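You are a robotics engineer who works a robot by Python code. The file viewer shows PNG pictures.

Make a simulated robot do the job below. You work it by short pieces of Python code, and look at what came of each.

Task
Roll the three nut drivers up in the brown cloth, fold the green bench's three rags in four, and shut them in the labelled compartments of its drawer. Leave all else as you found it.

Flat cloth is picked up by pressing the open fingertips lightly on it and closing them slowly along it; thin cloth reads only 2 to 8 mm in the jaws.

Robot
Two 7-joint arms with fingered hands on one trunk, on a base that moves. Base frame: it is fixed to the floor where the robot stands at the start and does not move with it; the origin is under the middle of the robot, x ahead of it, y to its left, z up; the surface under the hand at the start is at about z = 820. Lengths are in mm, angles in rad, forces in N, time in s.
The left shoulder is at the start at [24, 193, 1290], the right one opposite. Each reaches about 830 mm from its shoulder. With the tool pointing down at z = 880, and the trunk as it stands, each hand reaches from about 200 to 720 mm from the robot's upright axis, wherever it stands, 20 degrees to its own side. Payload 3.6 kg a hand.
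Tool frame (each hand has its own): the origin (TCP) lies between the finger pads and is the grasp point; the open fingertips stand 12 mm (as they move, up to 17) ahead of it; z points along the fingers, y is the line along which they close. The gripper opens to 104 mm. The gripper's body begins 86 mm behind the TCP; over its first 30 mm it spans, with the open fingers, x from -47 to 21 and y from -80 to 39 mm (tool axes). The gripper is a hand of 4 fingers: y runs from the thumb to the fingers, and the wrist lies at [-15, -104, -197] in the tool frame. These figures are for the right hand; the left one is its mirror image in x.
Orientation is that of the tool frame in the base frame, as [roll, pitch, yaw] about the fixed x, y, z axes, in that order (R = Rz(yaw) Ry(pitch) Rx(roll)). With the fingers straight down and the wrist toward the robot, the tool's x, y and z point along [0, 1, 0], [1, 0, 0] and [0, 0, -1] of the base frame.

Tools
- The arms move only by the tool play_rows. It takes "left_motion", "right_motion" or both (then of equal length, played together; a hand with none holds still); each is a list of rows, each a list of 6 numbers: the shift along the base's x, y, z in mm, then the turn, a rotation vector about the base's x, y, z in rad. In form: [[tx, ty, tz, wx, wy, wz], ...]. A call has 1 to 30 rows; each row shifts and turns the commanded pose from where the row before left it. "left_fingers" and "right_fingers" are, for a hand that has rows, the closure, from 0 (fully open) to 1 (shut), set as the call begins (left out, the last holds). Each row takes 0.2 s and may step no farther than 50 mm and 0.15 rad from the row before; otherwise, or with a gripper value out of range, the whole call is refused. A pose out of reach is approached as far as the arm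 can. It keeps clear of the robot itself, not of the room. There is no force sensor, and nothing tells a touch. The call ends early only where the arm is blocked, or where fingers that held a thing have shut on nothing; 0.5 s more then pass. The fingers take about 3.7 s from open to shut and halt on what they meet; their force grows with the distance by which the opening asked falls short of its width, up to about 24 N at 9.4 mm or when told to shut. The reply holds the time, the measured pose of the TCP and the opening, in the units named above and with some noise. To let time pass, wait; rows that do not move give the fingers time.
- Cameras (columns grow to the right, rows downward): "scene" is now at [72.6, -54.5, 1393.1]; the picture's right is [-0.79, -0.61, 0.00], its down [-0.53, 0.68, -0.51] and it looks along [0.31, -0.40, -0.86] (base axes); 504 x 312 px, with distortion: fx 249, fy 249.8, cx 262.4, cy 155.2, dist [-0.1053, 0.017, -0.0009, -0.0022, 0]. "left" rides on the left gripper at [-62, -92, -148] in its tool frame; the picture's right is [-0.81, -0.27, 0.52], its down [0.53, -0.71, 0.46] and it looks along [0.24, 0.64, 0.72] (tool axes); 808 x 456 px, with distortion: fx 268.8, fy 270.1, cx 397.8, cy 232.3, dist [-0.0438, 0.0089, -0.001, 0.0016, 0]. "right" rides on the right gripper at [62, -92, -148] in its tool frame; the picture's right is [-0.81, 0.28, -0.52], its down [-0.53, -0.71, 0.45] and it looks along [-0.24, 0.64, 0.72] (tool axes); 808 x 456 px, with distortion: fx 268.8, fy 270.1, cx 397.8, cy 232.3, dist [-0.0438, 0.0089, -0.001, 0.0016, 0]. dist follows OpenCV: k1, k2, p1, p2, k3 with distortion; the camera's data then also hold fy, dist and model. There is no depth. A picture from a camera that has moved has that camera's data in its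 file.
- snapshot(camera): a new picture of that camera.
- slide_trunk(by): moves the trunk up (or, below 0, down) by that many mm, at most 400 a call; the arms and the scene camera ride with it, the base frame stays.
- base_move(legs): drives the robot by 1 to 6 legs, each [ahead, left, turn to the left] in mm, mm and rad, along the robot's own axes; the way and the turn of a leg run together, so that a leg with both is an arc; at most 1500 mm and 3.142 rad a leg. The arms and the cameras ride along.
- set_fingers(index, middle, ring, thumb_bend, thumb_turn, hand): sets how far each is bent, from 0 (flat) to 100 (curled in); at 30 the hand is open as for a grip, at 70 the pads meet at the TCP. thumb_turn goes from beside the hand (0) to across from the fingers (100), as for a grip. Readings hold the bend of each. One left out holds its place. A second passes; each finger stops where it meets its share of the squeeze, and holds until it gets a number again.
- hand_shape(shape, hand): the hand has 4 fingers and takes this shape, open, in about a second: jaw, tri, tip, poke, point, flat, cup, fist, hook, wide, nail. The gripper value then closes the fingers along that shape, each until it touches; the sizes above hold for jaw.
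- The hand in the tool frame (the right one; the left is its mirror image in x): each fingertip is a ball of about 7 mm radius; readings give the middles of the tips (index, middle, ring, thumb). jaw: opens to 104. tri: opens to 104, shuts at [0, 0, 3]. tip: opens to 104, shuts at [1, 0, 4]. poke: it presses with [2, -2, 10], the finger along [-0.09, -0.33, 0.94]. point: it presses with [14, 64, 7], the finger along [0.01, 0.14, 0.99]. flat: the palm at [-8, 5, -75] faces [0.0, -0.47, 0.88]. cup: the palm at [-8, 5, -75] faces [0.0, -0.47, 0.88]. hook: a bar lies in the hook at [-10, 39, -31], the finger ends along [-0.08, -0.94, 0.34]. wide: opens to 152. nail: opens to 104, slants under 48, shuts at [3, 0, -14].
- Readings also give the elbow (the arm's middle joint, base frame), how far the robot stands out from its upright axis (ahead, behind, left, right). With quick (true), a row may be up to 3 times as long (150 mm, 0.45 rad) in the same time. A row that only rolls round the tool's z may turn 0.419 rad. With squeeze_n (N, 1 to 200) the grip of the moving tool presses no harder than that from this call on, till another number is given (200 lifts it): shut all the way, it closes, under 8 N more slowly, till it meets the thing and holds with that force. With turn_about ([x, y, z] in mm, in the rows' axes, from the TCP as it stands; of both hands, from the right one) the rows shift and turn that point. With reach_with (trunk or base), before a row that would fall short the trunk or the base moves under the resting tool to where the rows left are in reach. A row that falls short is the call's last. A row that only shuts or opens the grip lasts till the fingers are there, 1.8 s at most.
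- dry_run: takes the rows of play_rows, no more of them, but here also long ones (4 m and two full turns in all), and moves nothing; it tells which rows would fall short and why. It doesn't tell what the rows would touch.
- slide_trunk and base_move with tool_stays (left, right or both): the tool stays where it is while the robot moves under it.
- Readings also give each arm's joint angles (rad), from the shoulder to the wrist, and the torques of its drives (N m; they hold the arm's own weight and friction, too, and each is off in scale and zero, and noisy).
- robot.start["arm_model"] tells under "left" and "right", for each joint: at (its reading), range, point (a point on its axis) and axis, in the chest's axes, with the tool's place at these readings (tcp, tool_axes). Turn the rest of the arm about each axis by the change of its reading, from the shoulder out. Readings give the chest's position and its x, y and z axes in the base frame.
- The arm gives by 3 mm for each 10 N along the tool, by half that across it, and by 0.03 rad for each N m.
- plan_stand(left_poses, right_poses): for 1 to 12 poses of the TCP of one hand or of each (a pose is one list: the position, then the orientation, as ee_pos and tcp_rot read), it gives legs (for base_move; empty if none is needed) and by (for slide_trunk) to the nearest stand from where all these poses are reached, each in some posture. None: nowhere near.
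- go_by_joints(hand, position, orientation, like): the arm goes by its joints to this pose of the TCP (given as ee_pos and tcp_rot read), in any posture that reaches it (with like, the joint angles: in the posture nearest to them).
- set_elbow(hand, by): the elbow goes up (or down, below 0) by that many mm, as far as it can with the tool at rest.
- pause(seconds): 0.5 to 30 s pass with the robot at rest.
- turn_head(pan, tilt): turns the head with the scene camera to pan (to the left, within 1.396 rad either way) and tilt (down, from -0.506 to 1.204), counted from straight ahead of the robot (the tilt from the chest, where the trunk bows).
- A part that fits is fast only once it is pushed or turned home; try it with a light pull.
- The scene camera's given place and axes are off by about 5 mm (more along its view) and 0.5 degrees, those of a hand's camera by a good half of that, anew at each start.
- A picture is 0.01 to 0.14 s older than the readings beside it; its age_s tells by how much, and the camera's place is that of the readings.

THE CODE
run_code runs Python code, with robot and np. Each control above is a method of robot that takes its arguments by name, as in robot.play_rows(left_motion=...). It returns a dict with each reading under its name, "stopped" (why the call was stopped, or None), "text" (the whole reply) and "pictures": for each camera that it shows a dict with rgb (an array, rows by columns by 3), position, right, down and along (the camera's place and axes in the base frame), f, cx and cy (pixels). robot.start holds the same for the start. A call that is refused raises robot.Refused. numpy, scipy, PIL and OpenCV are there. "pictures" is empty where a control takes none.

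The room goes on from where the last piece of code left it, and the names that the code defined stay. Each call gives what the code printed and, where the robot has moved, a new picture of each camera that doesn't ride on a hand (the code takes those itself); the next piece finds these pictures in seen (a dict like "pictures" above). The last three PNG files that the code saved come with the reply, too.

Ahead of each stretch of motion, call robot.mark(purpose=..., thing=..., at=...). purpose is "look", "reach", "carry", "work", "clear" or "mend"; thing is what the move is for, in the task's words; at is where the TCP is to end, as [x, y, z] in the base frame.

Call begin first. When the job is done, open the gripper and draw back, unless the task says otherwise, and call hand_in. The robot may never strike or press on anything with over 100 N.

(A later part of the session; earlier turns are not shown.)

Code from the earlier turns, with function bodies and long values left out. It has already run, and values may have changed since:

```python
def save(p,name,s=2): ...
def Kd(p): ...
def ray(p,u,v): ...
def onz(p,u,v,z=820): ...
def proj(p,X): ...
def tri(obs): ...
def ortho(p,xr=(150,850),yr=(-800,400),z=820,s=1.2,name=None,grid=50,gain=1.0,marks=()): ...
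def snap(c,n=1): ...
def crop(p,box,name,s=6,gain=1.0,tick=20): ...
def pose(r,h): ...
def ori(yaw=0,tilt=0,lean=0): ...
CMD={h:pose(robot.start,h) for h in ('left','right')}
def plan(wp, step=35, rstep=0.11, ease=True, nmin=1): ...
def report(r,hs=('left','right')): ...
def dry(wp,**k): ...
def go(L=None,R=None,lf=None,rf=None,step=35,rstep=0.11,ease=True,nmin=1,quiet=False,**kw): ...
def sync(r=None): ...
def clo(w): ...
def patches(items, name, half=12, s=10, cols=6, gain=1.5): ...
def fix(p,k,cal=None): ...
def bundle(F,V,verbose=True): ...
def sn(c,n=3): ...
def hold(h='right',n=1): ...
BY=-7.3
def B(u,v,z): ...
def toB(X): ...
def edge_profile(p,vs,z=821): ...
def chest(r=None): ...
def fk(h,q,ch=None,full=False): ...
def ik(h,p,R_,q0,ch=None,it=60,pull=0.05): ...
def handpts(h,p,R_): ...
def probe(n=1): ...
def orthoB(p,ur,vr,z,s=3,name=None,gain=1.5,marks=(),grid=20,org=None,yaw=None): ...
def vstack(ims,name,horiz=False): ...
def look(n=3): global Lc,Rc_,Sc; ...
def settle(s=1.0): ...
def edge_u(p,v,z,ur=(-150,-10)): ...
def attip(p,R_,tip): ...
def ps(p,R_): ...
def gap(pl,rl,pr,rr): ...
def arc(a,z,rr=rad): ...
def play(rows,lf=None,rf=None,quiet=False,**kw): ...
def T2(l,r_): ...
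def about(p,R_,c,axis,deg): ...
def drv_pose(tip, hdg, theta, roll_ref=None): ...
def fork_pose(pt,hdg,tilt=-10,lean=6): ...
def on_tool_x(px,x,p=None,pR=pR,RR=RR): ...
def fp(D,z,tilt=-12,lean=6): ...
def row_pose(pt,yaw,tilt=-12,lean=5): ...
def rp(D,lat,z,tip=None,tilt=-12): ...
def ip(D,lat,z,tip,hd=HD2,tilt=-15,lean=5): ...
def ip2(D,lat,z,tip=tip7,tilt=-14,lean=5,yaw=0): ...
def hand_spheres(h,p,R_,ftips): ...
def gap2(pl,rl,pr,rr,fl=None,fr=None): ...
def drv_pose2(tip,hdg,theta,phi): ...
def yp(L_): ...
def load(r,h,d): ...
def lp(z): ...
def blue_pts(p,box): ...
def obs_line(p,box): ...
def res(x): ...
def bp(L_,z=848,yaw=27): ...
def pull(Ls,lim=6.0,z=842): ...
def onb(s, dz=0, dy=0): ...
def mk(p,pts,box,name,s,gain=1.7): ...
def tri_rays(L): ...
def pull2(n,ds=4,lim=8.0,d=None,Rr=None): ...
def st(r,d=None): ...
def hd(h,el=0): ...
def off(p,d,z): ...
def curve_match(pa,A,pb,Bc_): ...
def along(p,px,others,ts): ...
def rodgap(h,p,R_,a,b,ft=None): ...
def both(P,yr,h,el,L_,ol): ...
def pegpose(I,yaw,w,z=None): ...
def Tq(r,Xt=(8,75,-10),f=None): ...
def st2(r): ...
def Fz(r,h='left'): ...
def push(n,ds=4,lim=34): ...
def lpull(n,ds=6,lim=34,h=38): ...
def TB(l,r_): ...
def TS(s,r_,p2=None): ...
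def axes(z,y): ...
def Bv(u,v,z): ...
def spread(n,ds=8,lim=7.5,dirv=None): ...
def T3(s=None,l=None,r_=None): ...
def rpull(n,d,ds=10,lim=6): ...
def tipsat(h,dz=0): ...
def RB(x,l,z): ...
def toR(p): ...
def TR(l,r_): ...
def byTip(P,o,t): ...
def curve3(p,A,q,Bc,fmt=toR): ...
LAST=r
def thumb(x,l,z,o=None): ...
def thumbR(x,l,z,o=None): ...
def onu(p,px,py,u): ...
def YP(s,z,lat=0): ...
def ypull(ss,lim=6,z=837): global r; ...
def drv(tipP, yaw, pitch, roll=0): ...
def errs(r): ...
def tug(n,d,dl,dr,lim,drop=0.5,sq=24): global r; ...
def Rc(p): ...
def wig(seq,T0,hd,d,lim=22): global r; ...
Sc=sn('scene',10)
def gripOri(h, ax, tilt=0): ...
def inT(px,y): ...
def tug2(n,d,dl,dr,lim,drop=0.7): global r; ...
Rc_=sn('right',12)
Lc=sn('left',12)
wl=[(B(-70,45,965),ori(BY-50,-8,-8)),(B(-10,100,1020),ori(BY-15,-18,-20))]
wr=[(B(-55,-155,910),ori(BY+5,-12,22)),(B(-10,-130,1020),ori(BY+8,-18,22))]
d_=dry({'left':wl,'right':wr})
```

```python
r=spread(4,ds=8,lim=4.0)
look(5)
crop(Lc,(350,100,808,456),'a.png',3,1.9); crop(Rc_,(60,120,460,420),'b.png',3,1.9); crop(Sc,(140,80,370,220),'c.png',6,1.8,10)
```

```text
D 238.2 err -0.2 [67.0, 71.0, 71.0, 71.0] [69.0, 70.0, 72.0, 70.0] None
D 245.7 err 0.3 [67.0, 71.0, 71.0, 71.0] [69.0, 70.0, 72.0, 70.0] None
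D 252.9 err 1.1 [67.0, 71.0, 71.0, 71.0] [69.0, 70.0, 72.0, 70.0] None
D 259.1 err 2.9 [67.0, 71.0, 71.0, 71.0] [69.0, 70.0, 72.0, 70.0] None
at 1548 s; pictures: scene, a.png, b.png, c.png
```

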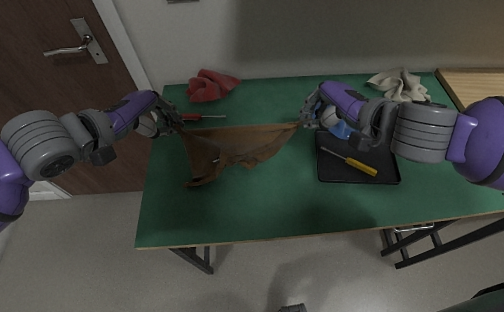

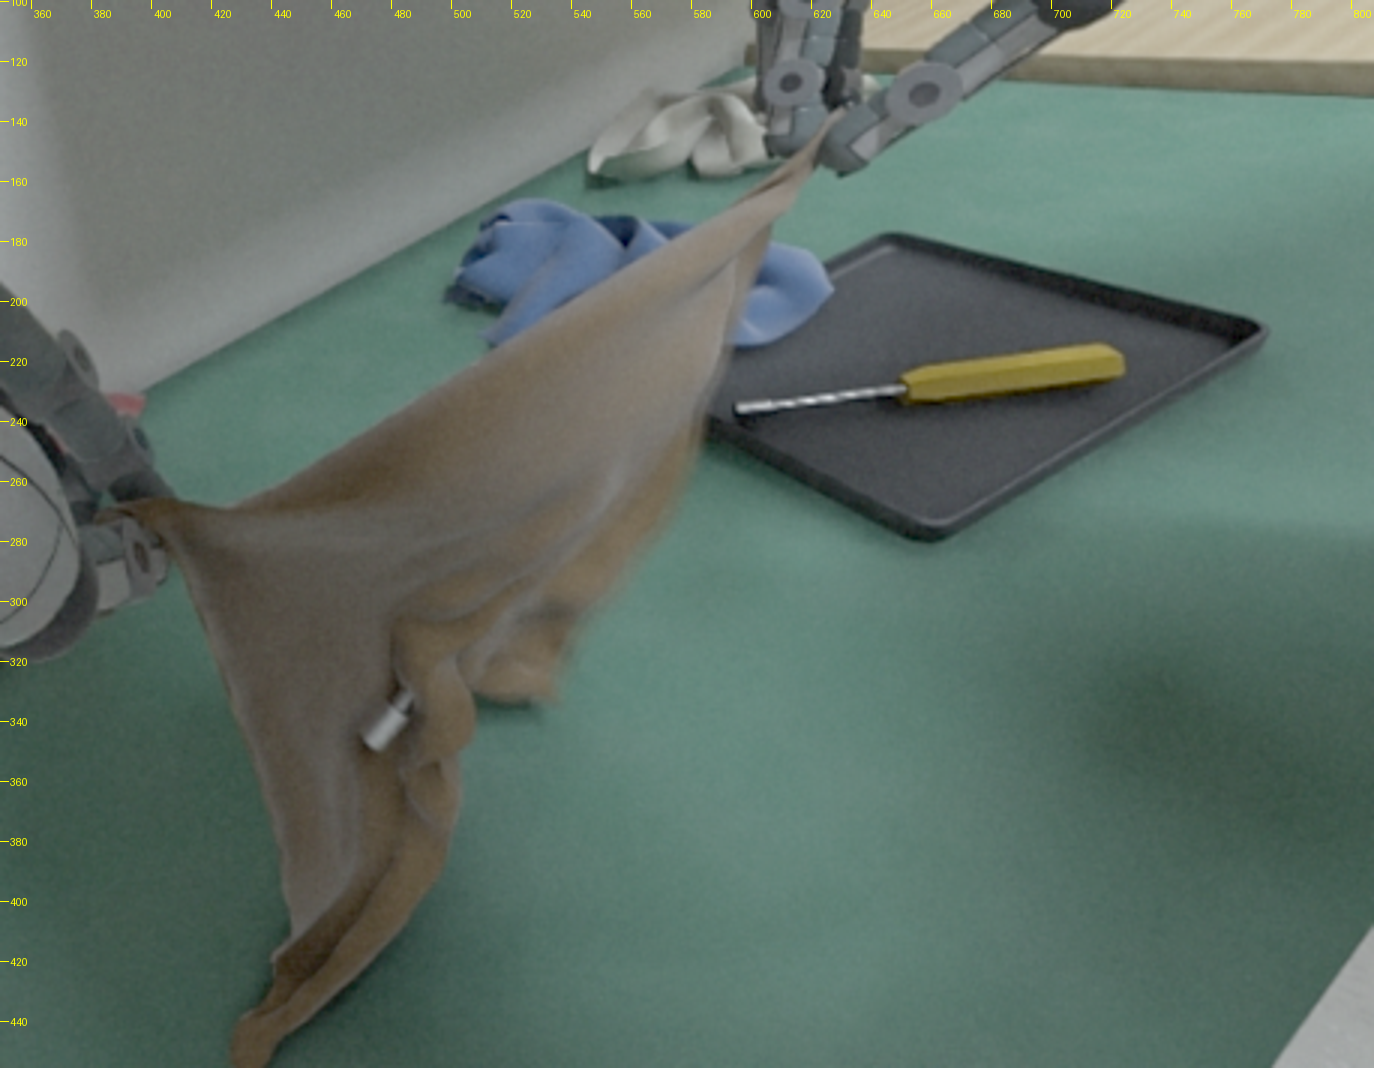

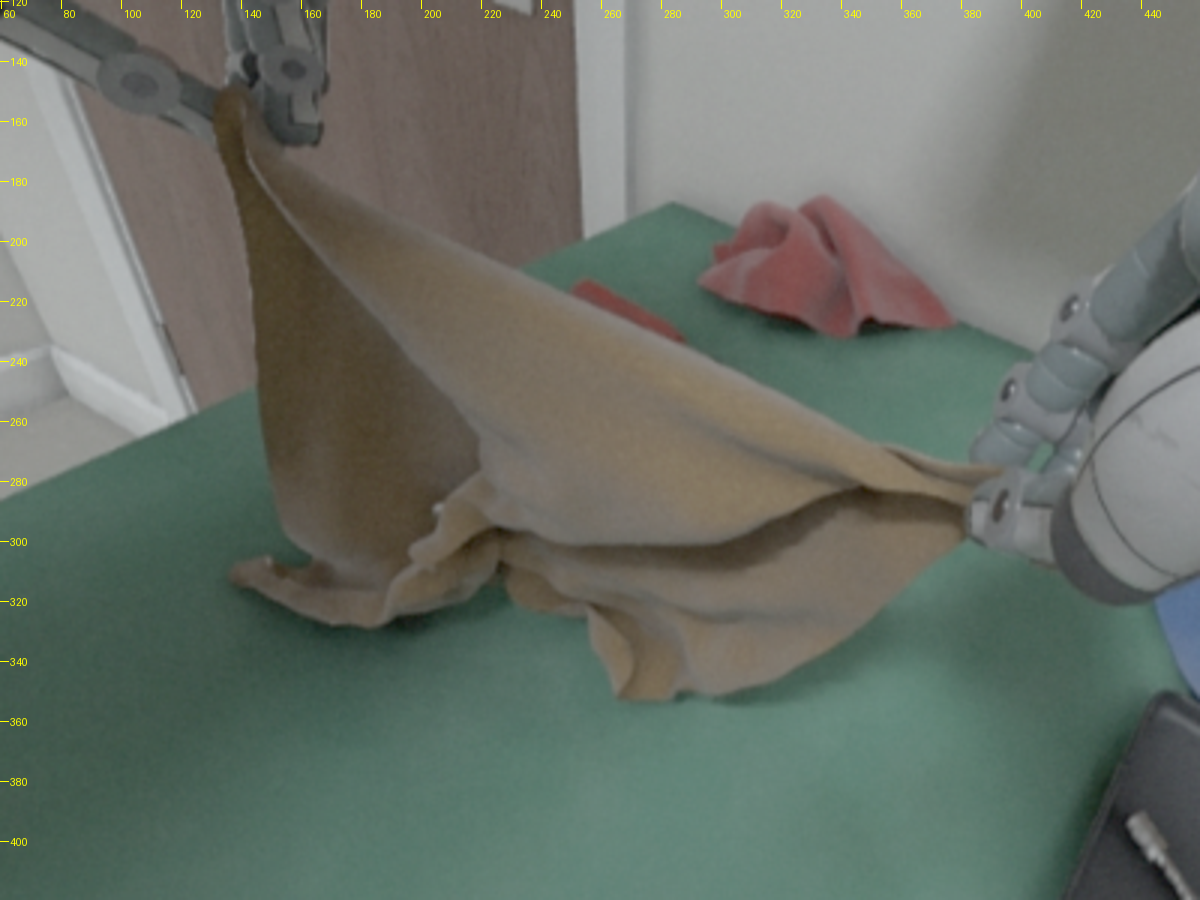

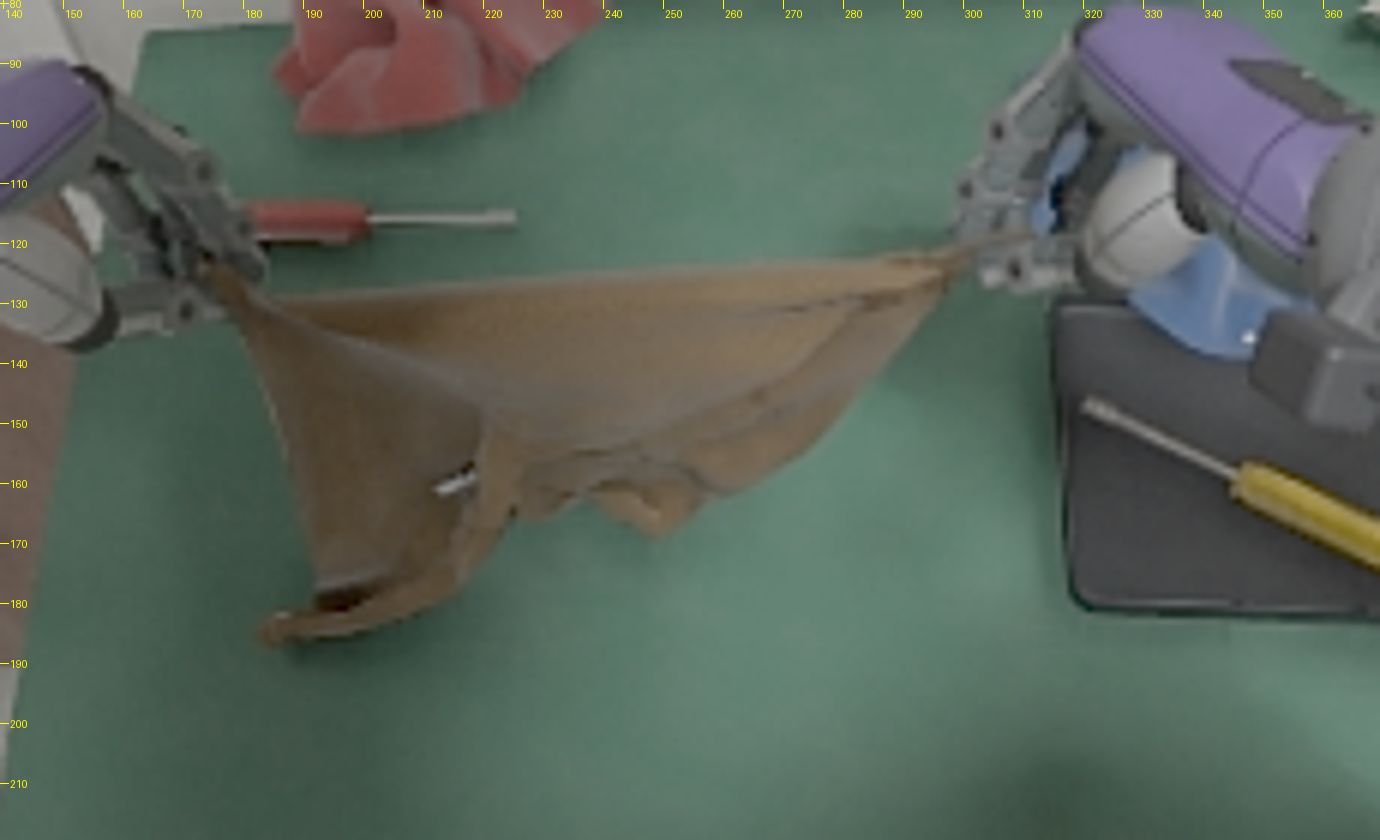

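```python
path=[(40,1018,-18),(5,985,-16),(-60,925,-10),(-110,872,-6),(-132,846,-5)]
wl=[(B(u,111,z),ori(BY-15,t,-20)) for u,z,t in path]
wr=[(B(u,-141,z),ori(BY+8,t,22)) for u,z,t in path]
d_=dry({'left':wl,'right':wr},step=22)
if 'every row' in d_['text']:
    robot.mark(purpose='work',thing='brown cloth',at=wl[-1][0].tolist())
    r=go(L=wl,R=wr,step=22)
look(5)
crop(Lc,(350,80,750,330),'a.png',3,1.9); crop(Rc_,(60,80,460,330),'b.png',3,1.9); orthoB(Sc,(-180,100),(-200,240),830,3,'c.png',1.8)
```

```text
dry 16 every row is in reach
left fingertips at the last pose, as now bent (base frame): [[379.0, 104.0, 846.0], [380.0, 121.0, 841.0], [384.0, 137.0, 838.0], [369.0, 115.0, 847.0]]
right fingertips at the last pose, as now bent (base frame): [[348.0, -128.0, 847.0], [347.0, -143.0, 839.0], [341.0, -162.0, 836.0], [334.0, -133.0, 845.0]]
left pos [370.6 114.8 846.5] err [-0.5  0.5  0.5] rerr [-0.1 -0.3  0.3] w 3.1 bend [67.0, 70.0, 71.0, 71.0, 100.0] elbow [134.0, 455.0, 1124.0]
right pos [ 340.  -135.1  846.9] err [0.9 0.6 0.9] rerr [ 0.4 -0.1  0. ] w 0.0 bend [69.0, 70.0, 72.0, 70.0, 100.0] elbow [114.0, -465.0, 1136.0]
["left joints allow a turn about the tool's z of: [0.349, -2.269]", "right joints allow a turn about the tool's z of: [1.92, -5.236]"]
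at 1552 s; pictures: scene, a.png, b.png, c.png
```

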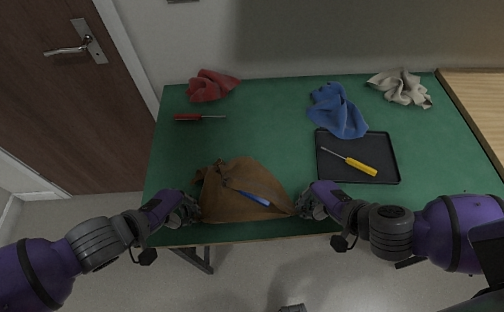

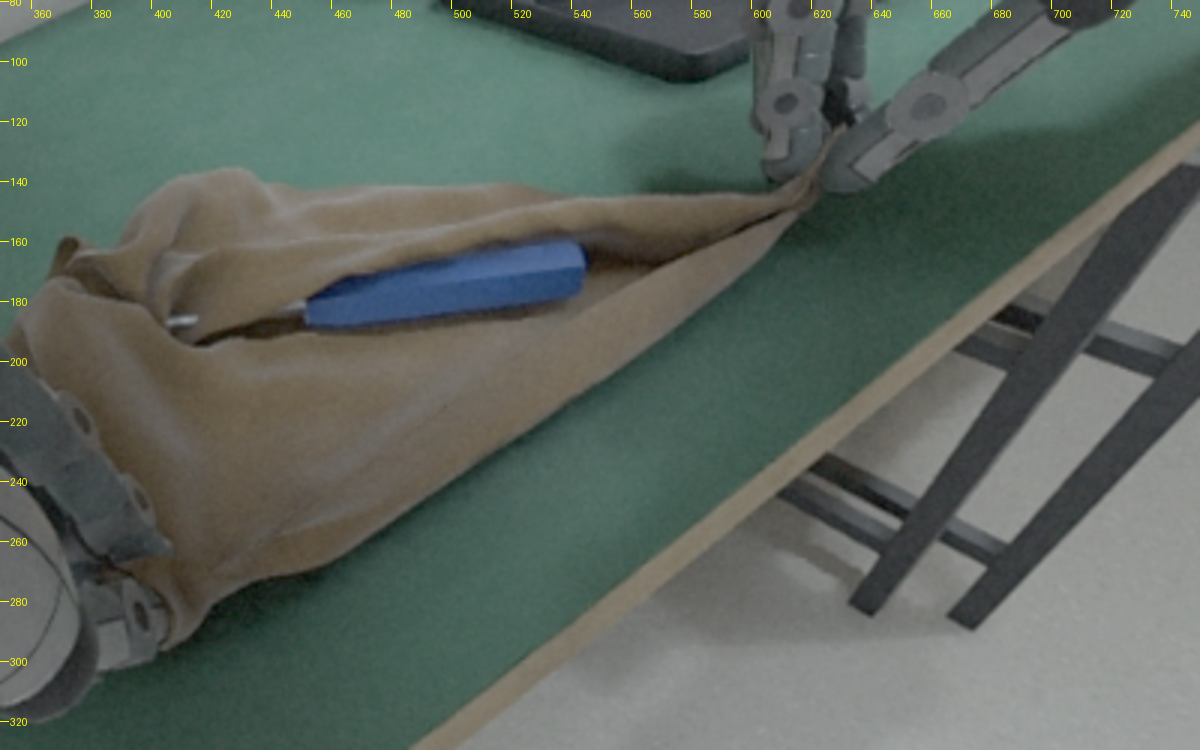

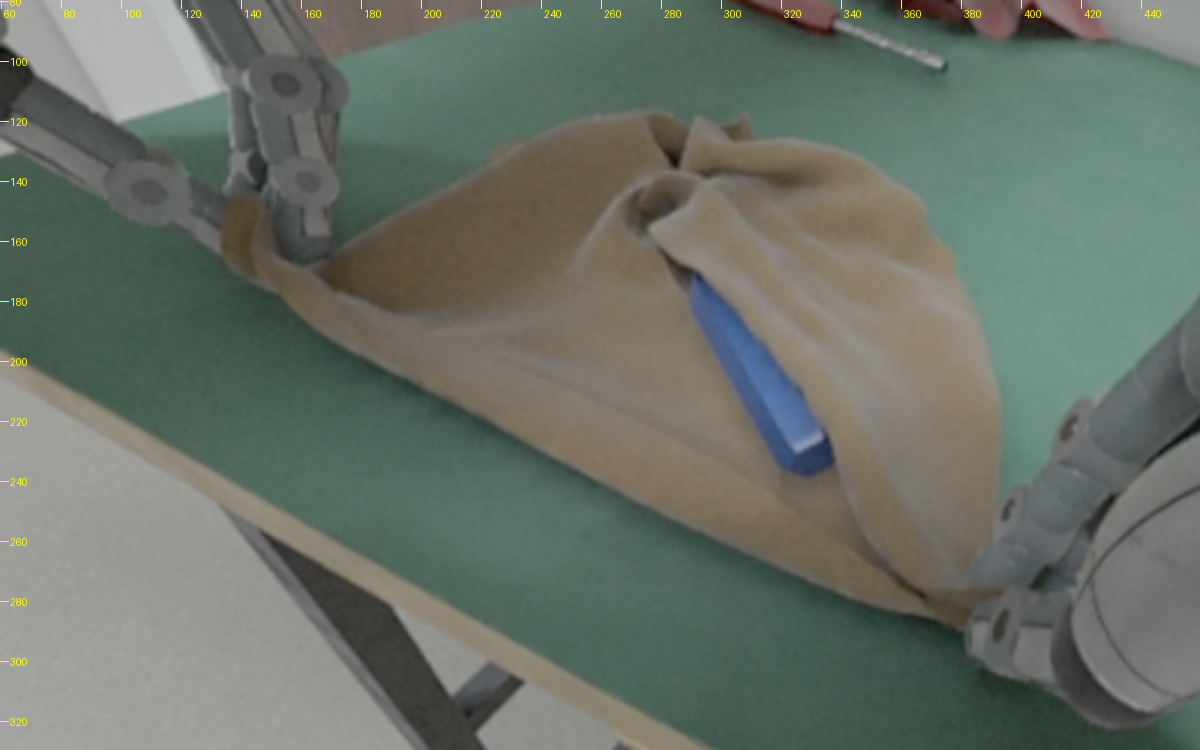

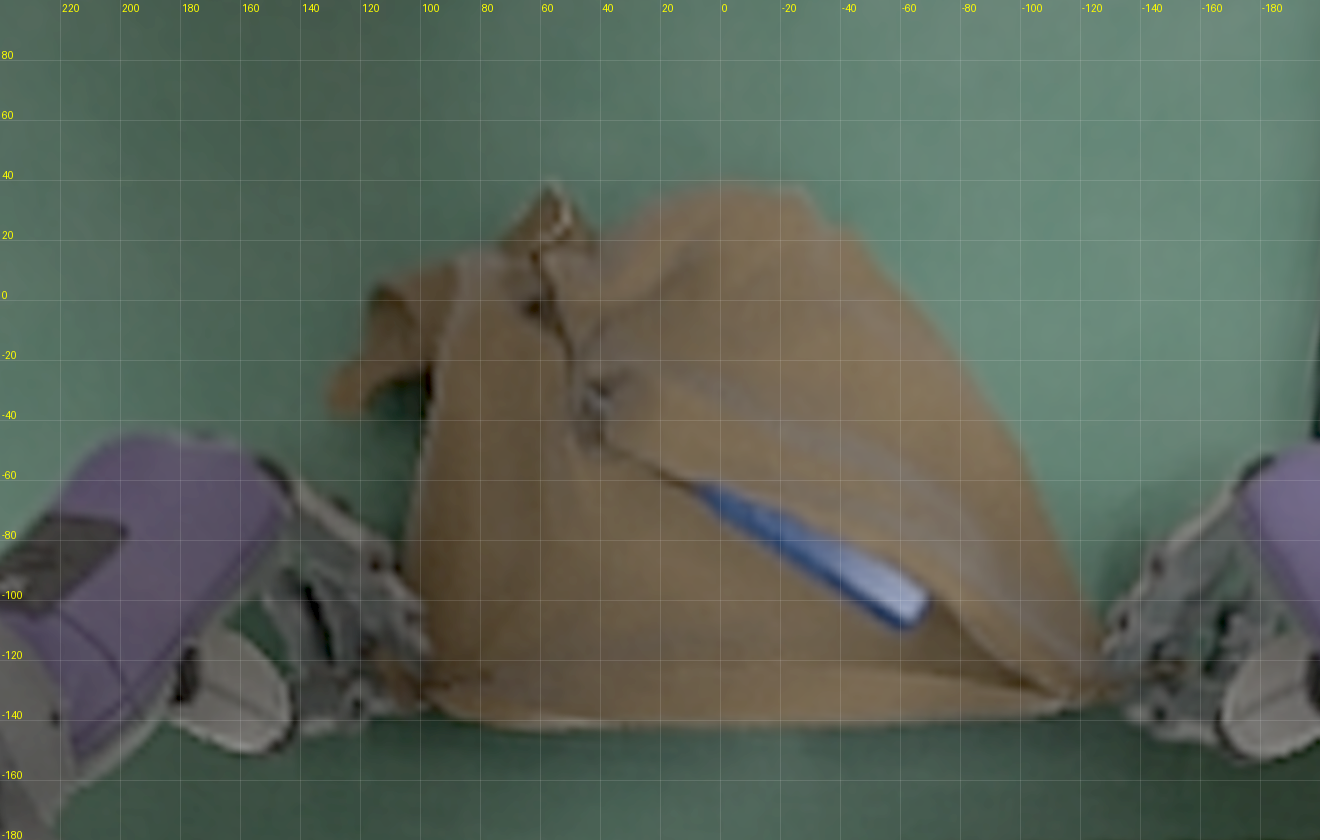

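```python
look(8)
crop(Lc,(350,125,480,215),'a.png',10,2.0,10); crop(Rc_,(215,105,400,200),'b.png',7,2.0,10); orthoB(Sc,(-80,70),(-80,150),835,6,'c.png',1.9)
print('neck',T3(None,(451,183),(291,172)))
print('butt',T3(None,(545,170),(328,231)))
print('pleat tip',T3(None,(413,193),(276,156)))
```

```text
neck (array([-61.,   7., 835.]), array([0.1, 0.1]), 126)
butt (array([-107.,  -67.,  833.]), array([0.4, 0.4]), 180)
pleat tip (array([-43.,  41., 832.]), array([0.7, 0.7]), 114)
at 1552 s; pictures: a.png, b.png, c.png
```

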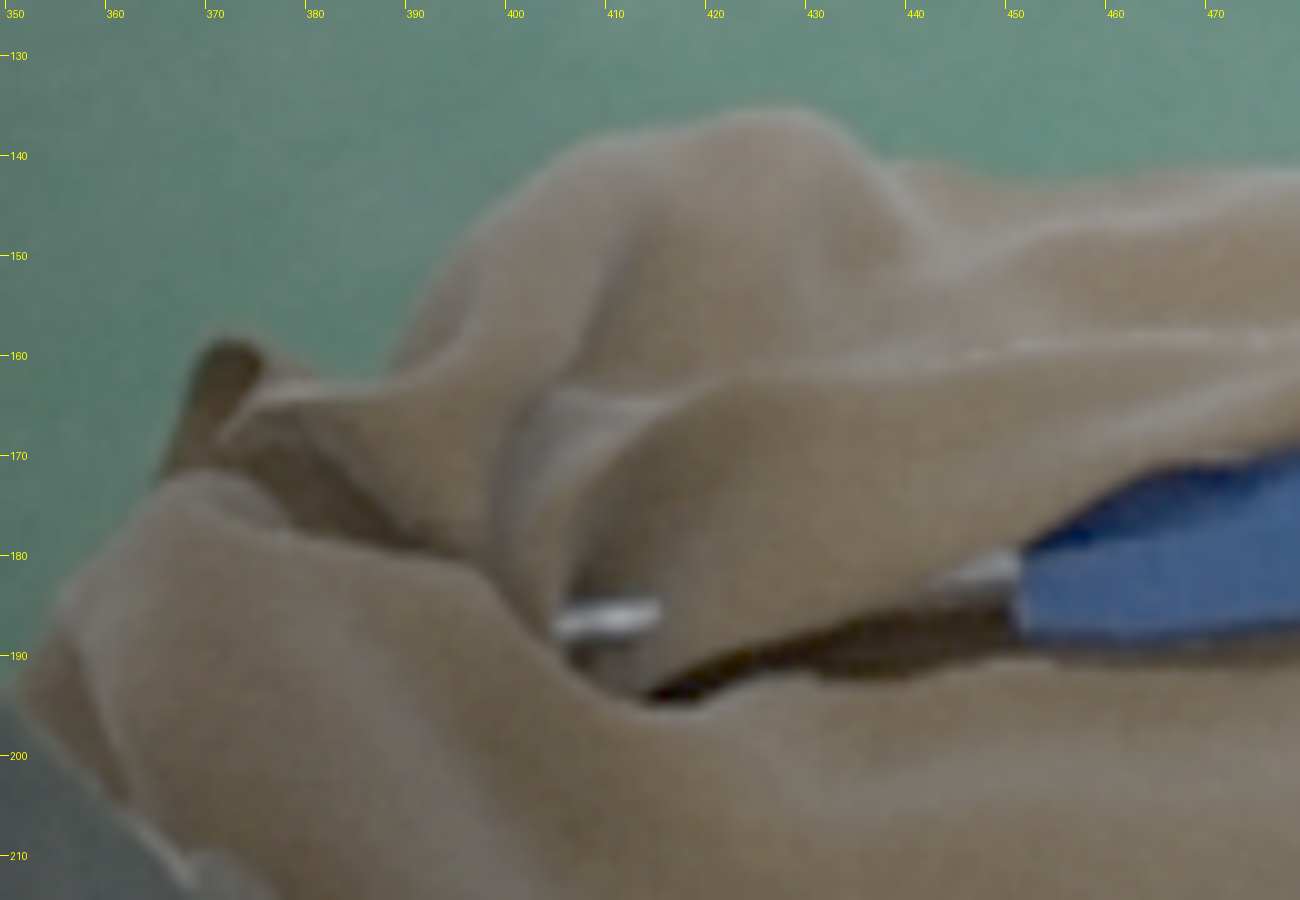

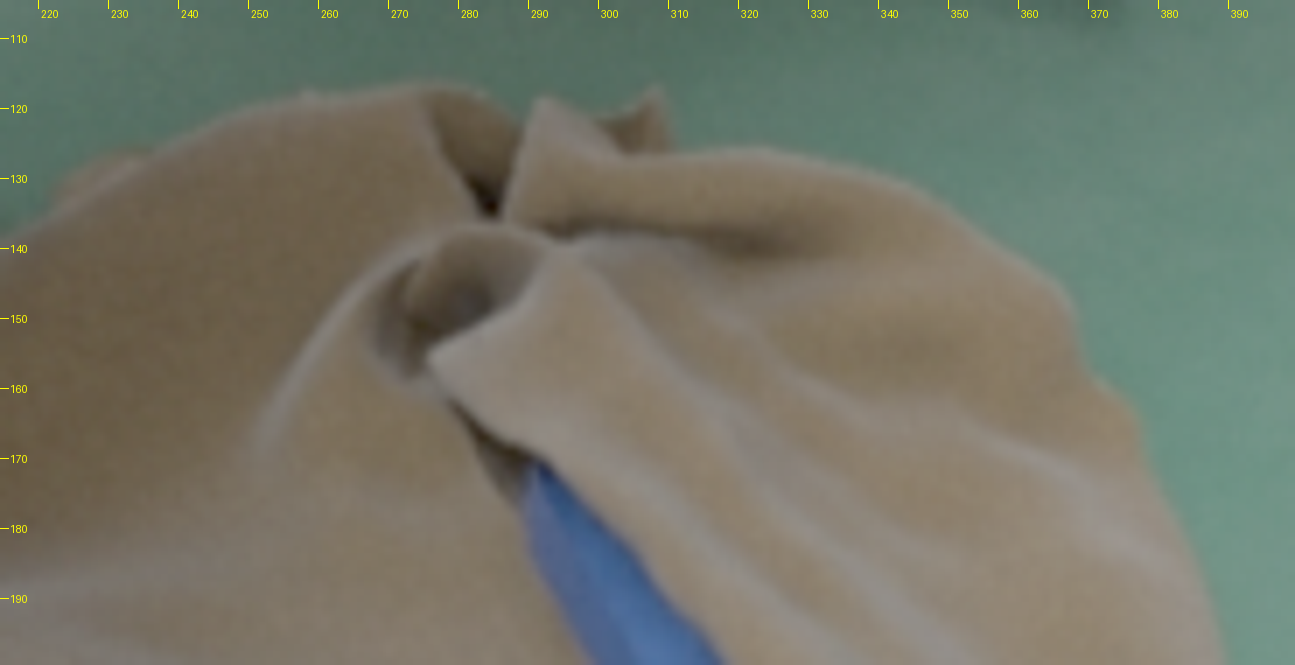

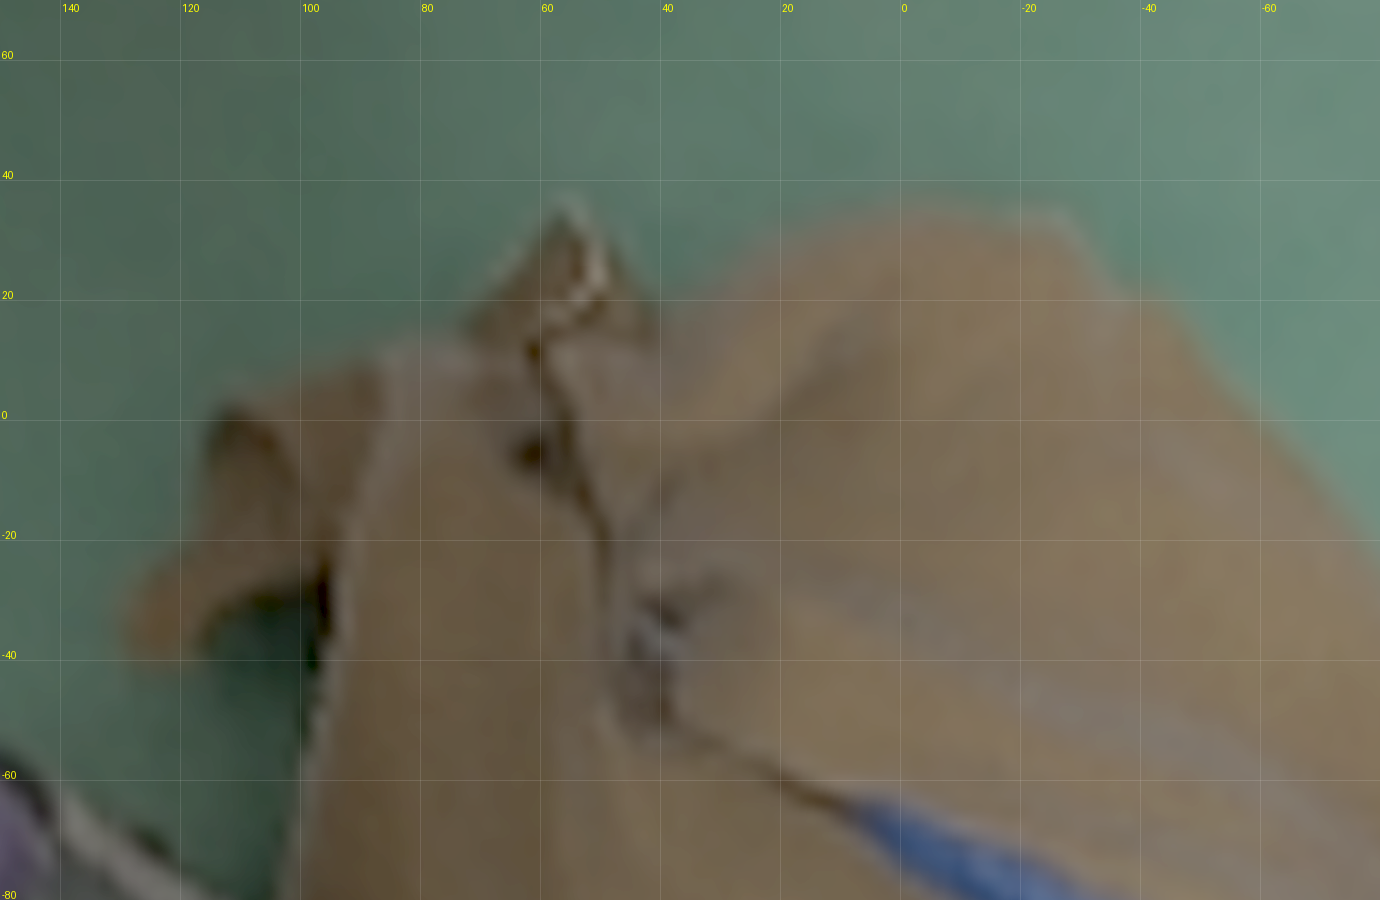

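```python
ey=np.array([0.85,0.526]); 
K4f=np.array([-148,66.]); K1f=K4f+250*np.array([0.526,-0.85])
print(K1f)
def wpp(off,z,t,dy=32,lean=20):
    a=K4f+ey*off; b=K1f+ey*off
    return (B(*a,z),ori(BY-15+dy,t,-lean)),(B(*b,z),ori(BY+8+dy,t,lean+2))
up_l=[(B(-100,112,900),ori(BY-15,-14,-20)),(B(-30,125,1000),ori(BY-10,-30,-20)),(B(25,165,1100),ori(BY+5,-45,-20))]
up_r=[(B(-98,-138,900),ori(BY+8,-14,22)),(B(-5,-123,1000),ori(BY+14,-30,22)),(B(110,-70,1100),ori(BY+28,-45,22))]
top=wpp(290,1115,-50)
dn=[wpp(*x) for x in [(230,1070,-44),(160,1005,-32),(90,935,-20),(35,880,-10),(0,843,-5)]]
wl=up_l+[top[0]]+[a for a,b in dn]; wr=up_r+[top[1]]+[b for a,b in dn]
print([round(np.linalg.norm(a[0]-b[0])) for a,b in zip(wl,wr)],[gap2(*a,*b)[0] for a,b in zip(wl,wr)])
d_=dry({'left':wl,'right':wr},step=25)
for a,b in zip(wl,wr):
    S_,rad=hand_spheres('right',b[0],b[1],LAST['right_fingertips']); Q=toB(S_); k=(Q[:,0]+rad>45)&(Q[:,1]-rad<-50)
    print(toB(b[0]).round(), (Q[k,2]+rad[k]).max().round() if k.any() else None, toB(b[0]+b[1].apply([-15,-104,-197])).round())
```

```text
[ -16.5 -146.5]
[250, 249, 250, 250, 250, 250, 250, 250, 250] [np.float64(217.0), np.float64(216.4), np.float64(217.6), np.float64(217.8), np.float64(217.6), np.float64(217.2), np.float64(217.0), np.float64(216.9), np.float64(216.9)]
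dry 21 every row is in reach
left fingertips at the last pose, as now bent (base frame): [[360.0, 67.0, 843.0], [354.0, 82.0, 838.0], [349.0, 98.0, 835.0], [347.0, 72.0, 843.0]]
right fingertips at the last pose, as now bent (base frame): [[456.0, -145.0, 843.0], [463.0, -158.0, 836.0], [469.0, -177.0, 833.0], [447.0, -157.0, 842.0]]
[ -98. -138.  900.] None [-228. -245. 1047.]
[  -5. -123. 1000.] None [-157. -251. 1101.]
[ 110.  -70. 1100.] 1195.0 [ -24. -241. 1152.]
[ 230.    6. 1115.] 1206.0 [ 131. -191. 1149.]
[ 179.  -26. 1070.] 1170.0 [  84. -220. 1125.]
[ 119.  -62. 1005.] 1145.0 [  36. -247. 1100.]
[ 60. -99. 935.] 1072.0 [  -5. -268. 1066.]
[  13. -128.  880.] 1010.0 [ -32. -281. 1036.]
[ -16. -146.  843.] 934.0 [ -51. -290. 1010.]
at 1552 s; pictures: scene
```

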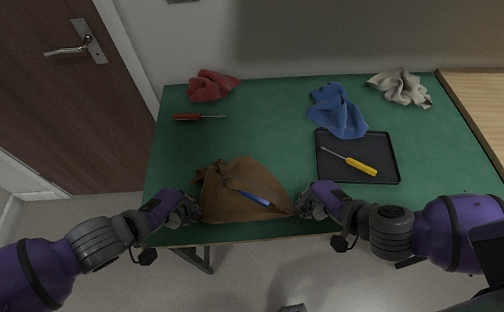

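```python
robot.mark(purpose='work',thing='brown cloth',at=top[0][0].tolist())
r=go(L=up_l+[top[0]],R=up_r+[top[1]],step=25)
look(5)
crop(Lc,(350,100,808,456),'a.png',3,1.9); crop(Rc_,(0,100,460,456),'b.png',3,1.9); crop(Sc,(60,0,340,160),'c.png',5,1.8,10)
```

```text
left pos [ 612.9  192.2 1115.7] err [-0.5  0.5  0.7] rerr [-0.2 -0.  -0.1] w 3.1 bend [67.0, 71.0, 71.0, 71.0, 100.0] elbow [174.0, 410.0, 1082.0]
right pos [ 717.4  -35.4 1116.2] err [0.6 0.4 1.2] rerr [ 0.1 -0.   0.3] w 0.0 bend [69.0, 70.0, 72.0, 70.0, 100.0] elbow [337.0, -344.9, 1190.0]
["left joints allow a turn about the tool's z of: [5.411, -2.269]", "right joints allow a turn about the tool's z of: [2.967, -0.698]"]
at 1559 s; pictures: scene, a.png, b.png, c.png
```

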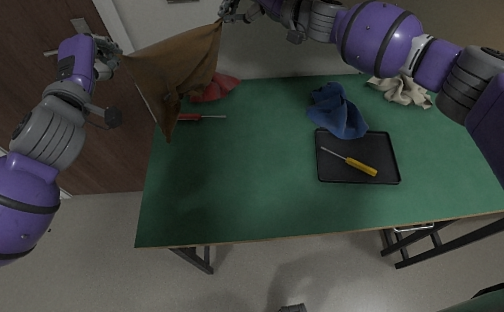

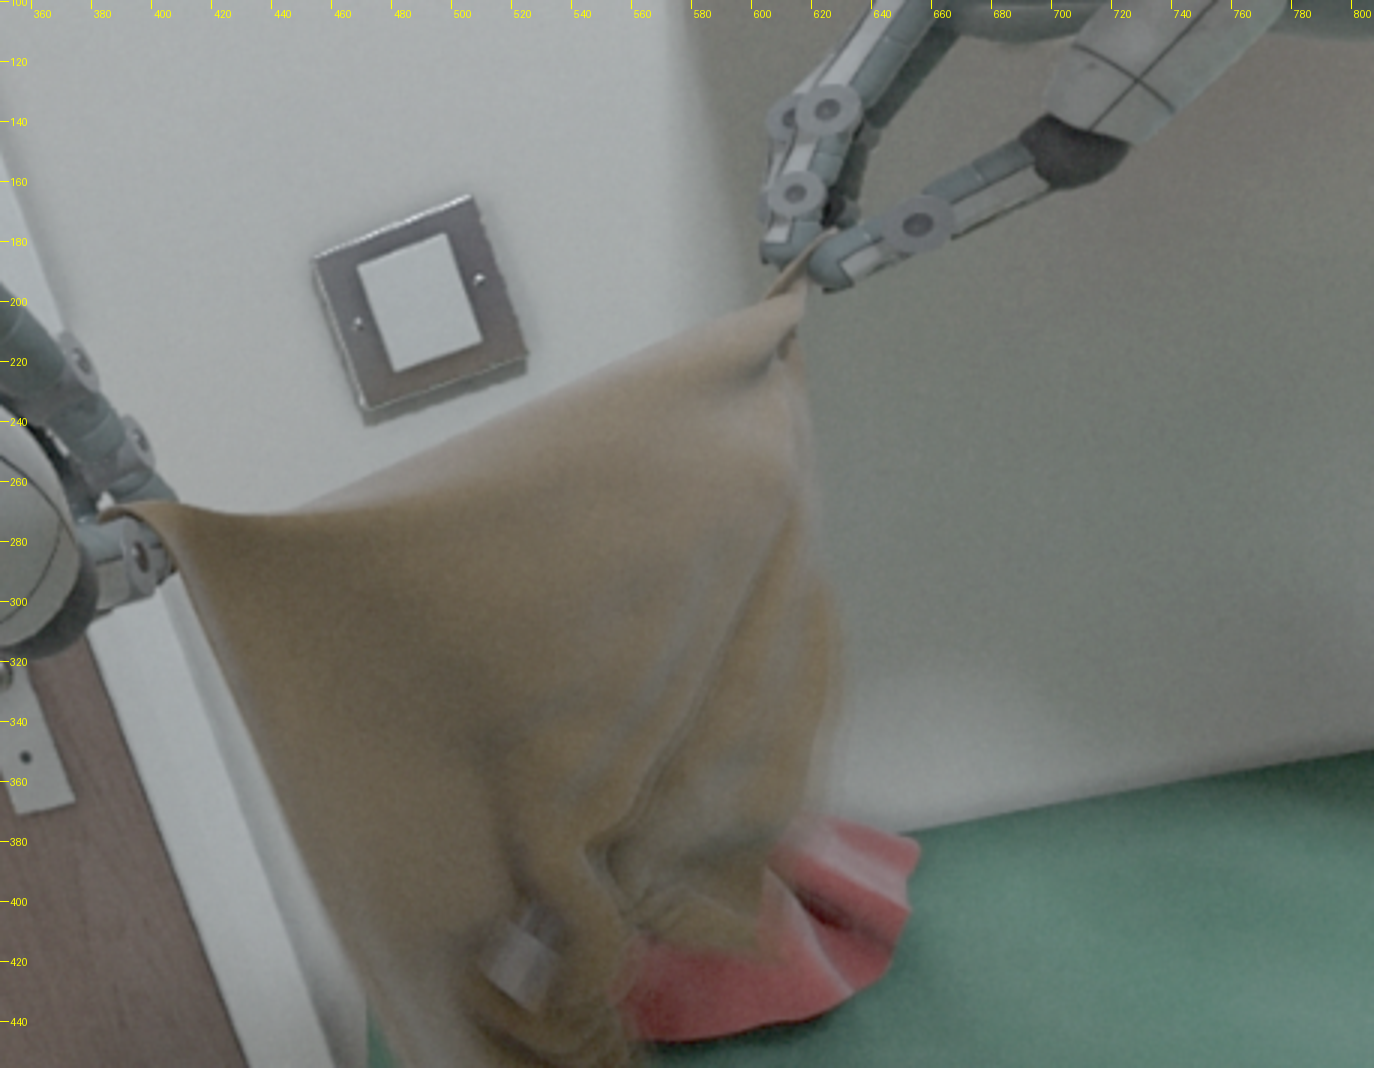

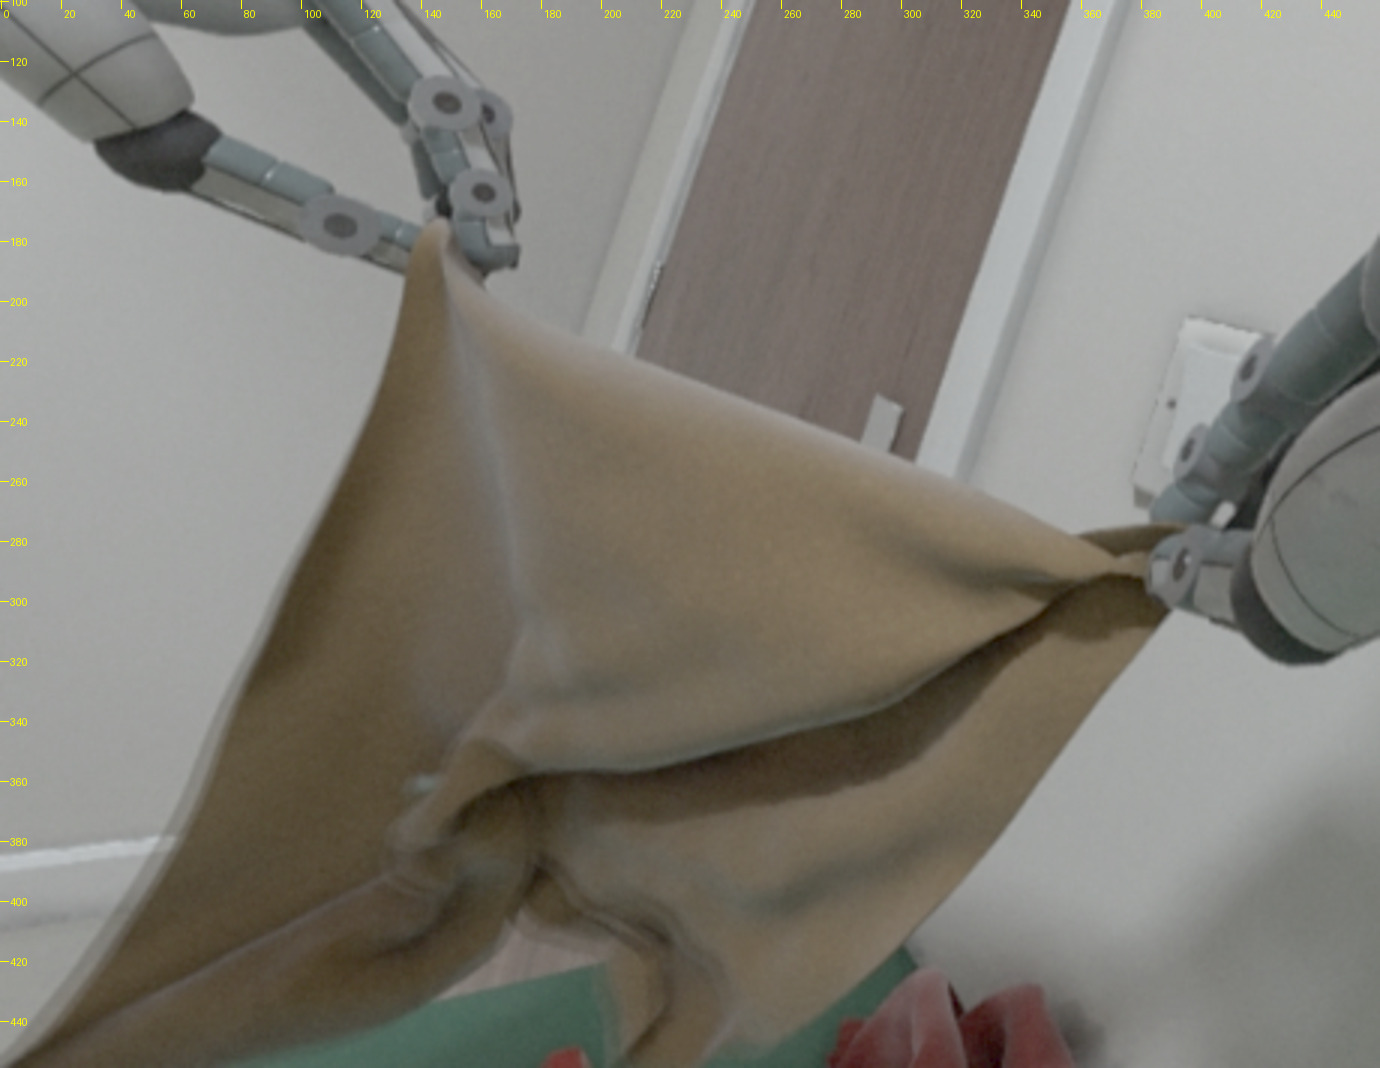

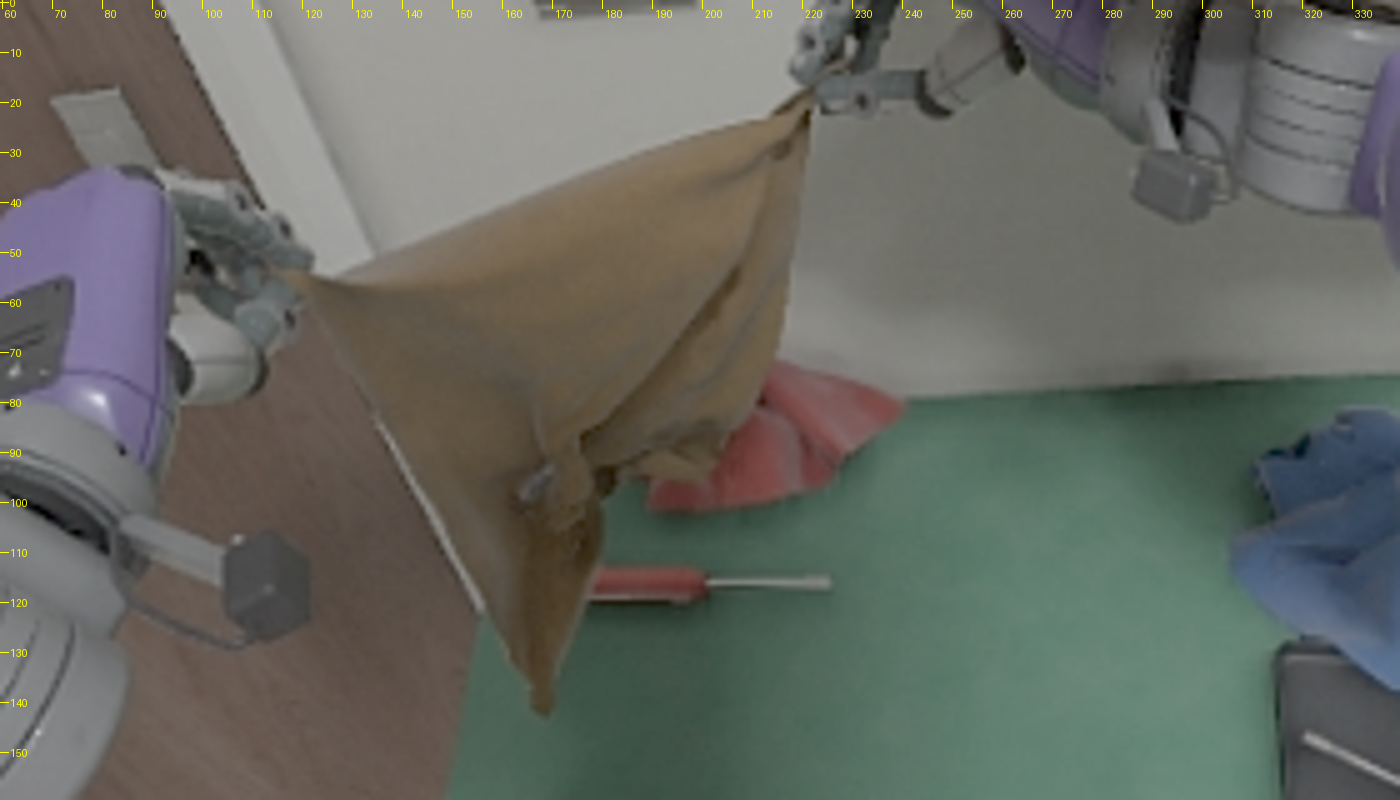

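```python
wl=[a for a,b in dn]; wr=[b for a,b in dn]
d_=dry({'left':wl,'right':wr},step=24)
if 'every row' in d_['text']:
    robot.mark(purpose='work',thing='brown cloth',at=wl[-1][0].tolist())
    r=go(L=wl,R=wr,step=24)
look(5)
crop(Lc,(300,80,750,330),'a.png',3,1.9); crop(Rc_,(60,60,510,330),'b.png',3,1.9); orthoB(Sc,(-180,160),(-200,260),828,3,'c.png',1.8)
```

```text
dry 20 every row is in reach
left fingertips at the last pose, as now bent (base frame): [[360.0, 67.0, 843.0], [354.0, 82.0, 838.0], [349.0, 98.0, 835.0], [348.0, 72.0, 844.0]]
right fingertips at the last pose, as now bent (base frame): [[456.0, -145.0, 844.0], [463.0, -158.0, 836.0], [468.0, -177.0, 833.0], [448.0, -156.0, 842.0]]
left pos [348.4  71.5 843.7] err [-1.1 -0.2  0.7] rerr [-0.3 -0.   0.1] w 2.8 bend [67.0, 70.0, 71.0, 71.0, 100.0] elbow [42.0, 363.0, 1027.0]
right pos [ 453.5 -156.   843.5] err [ 0.6 -0.2  0.5] rerr [ 0.3 -0.1  0.3] w 0.0 bend [69.0, 70.0, 72.0, 70.0, 100.0] elbow [260.0, -440.0, 1218.0]
["left joints allow a turn about the tool's z of: [5.76, -0.873]", "right joints allow a turn about the tool's z of: [3.491, -6.283]"]
at 1563 s; pictures: scene, a.png, b.png, c.png
```

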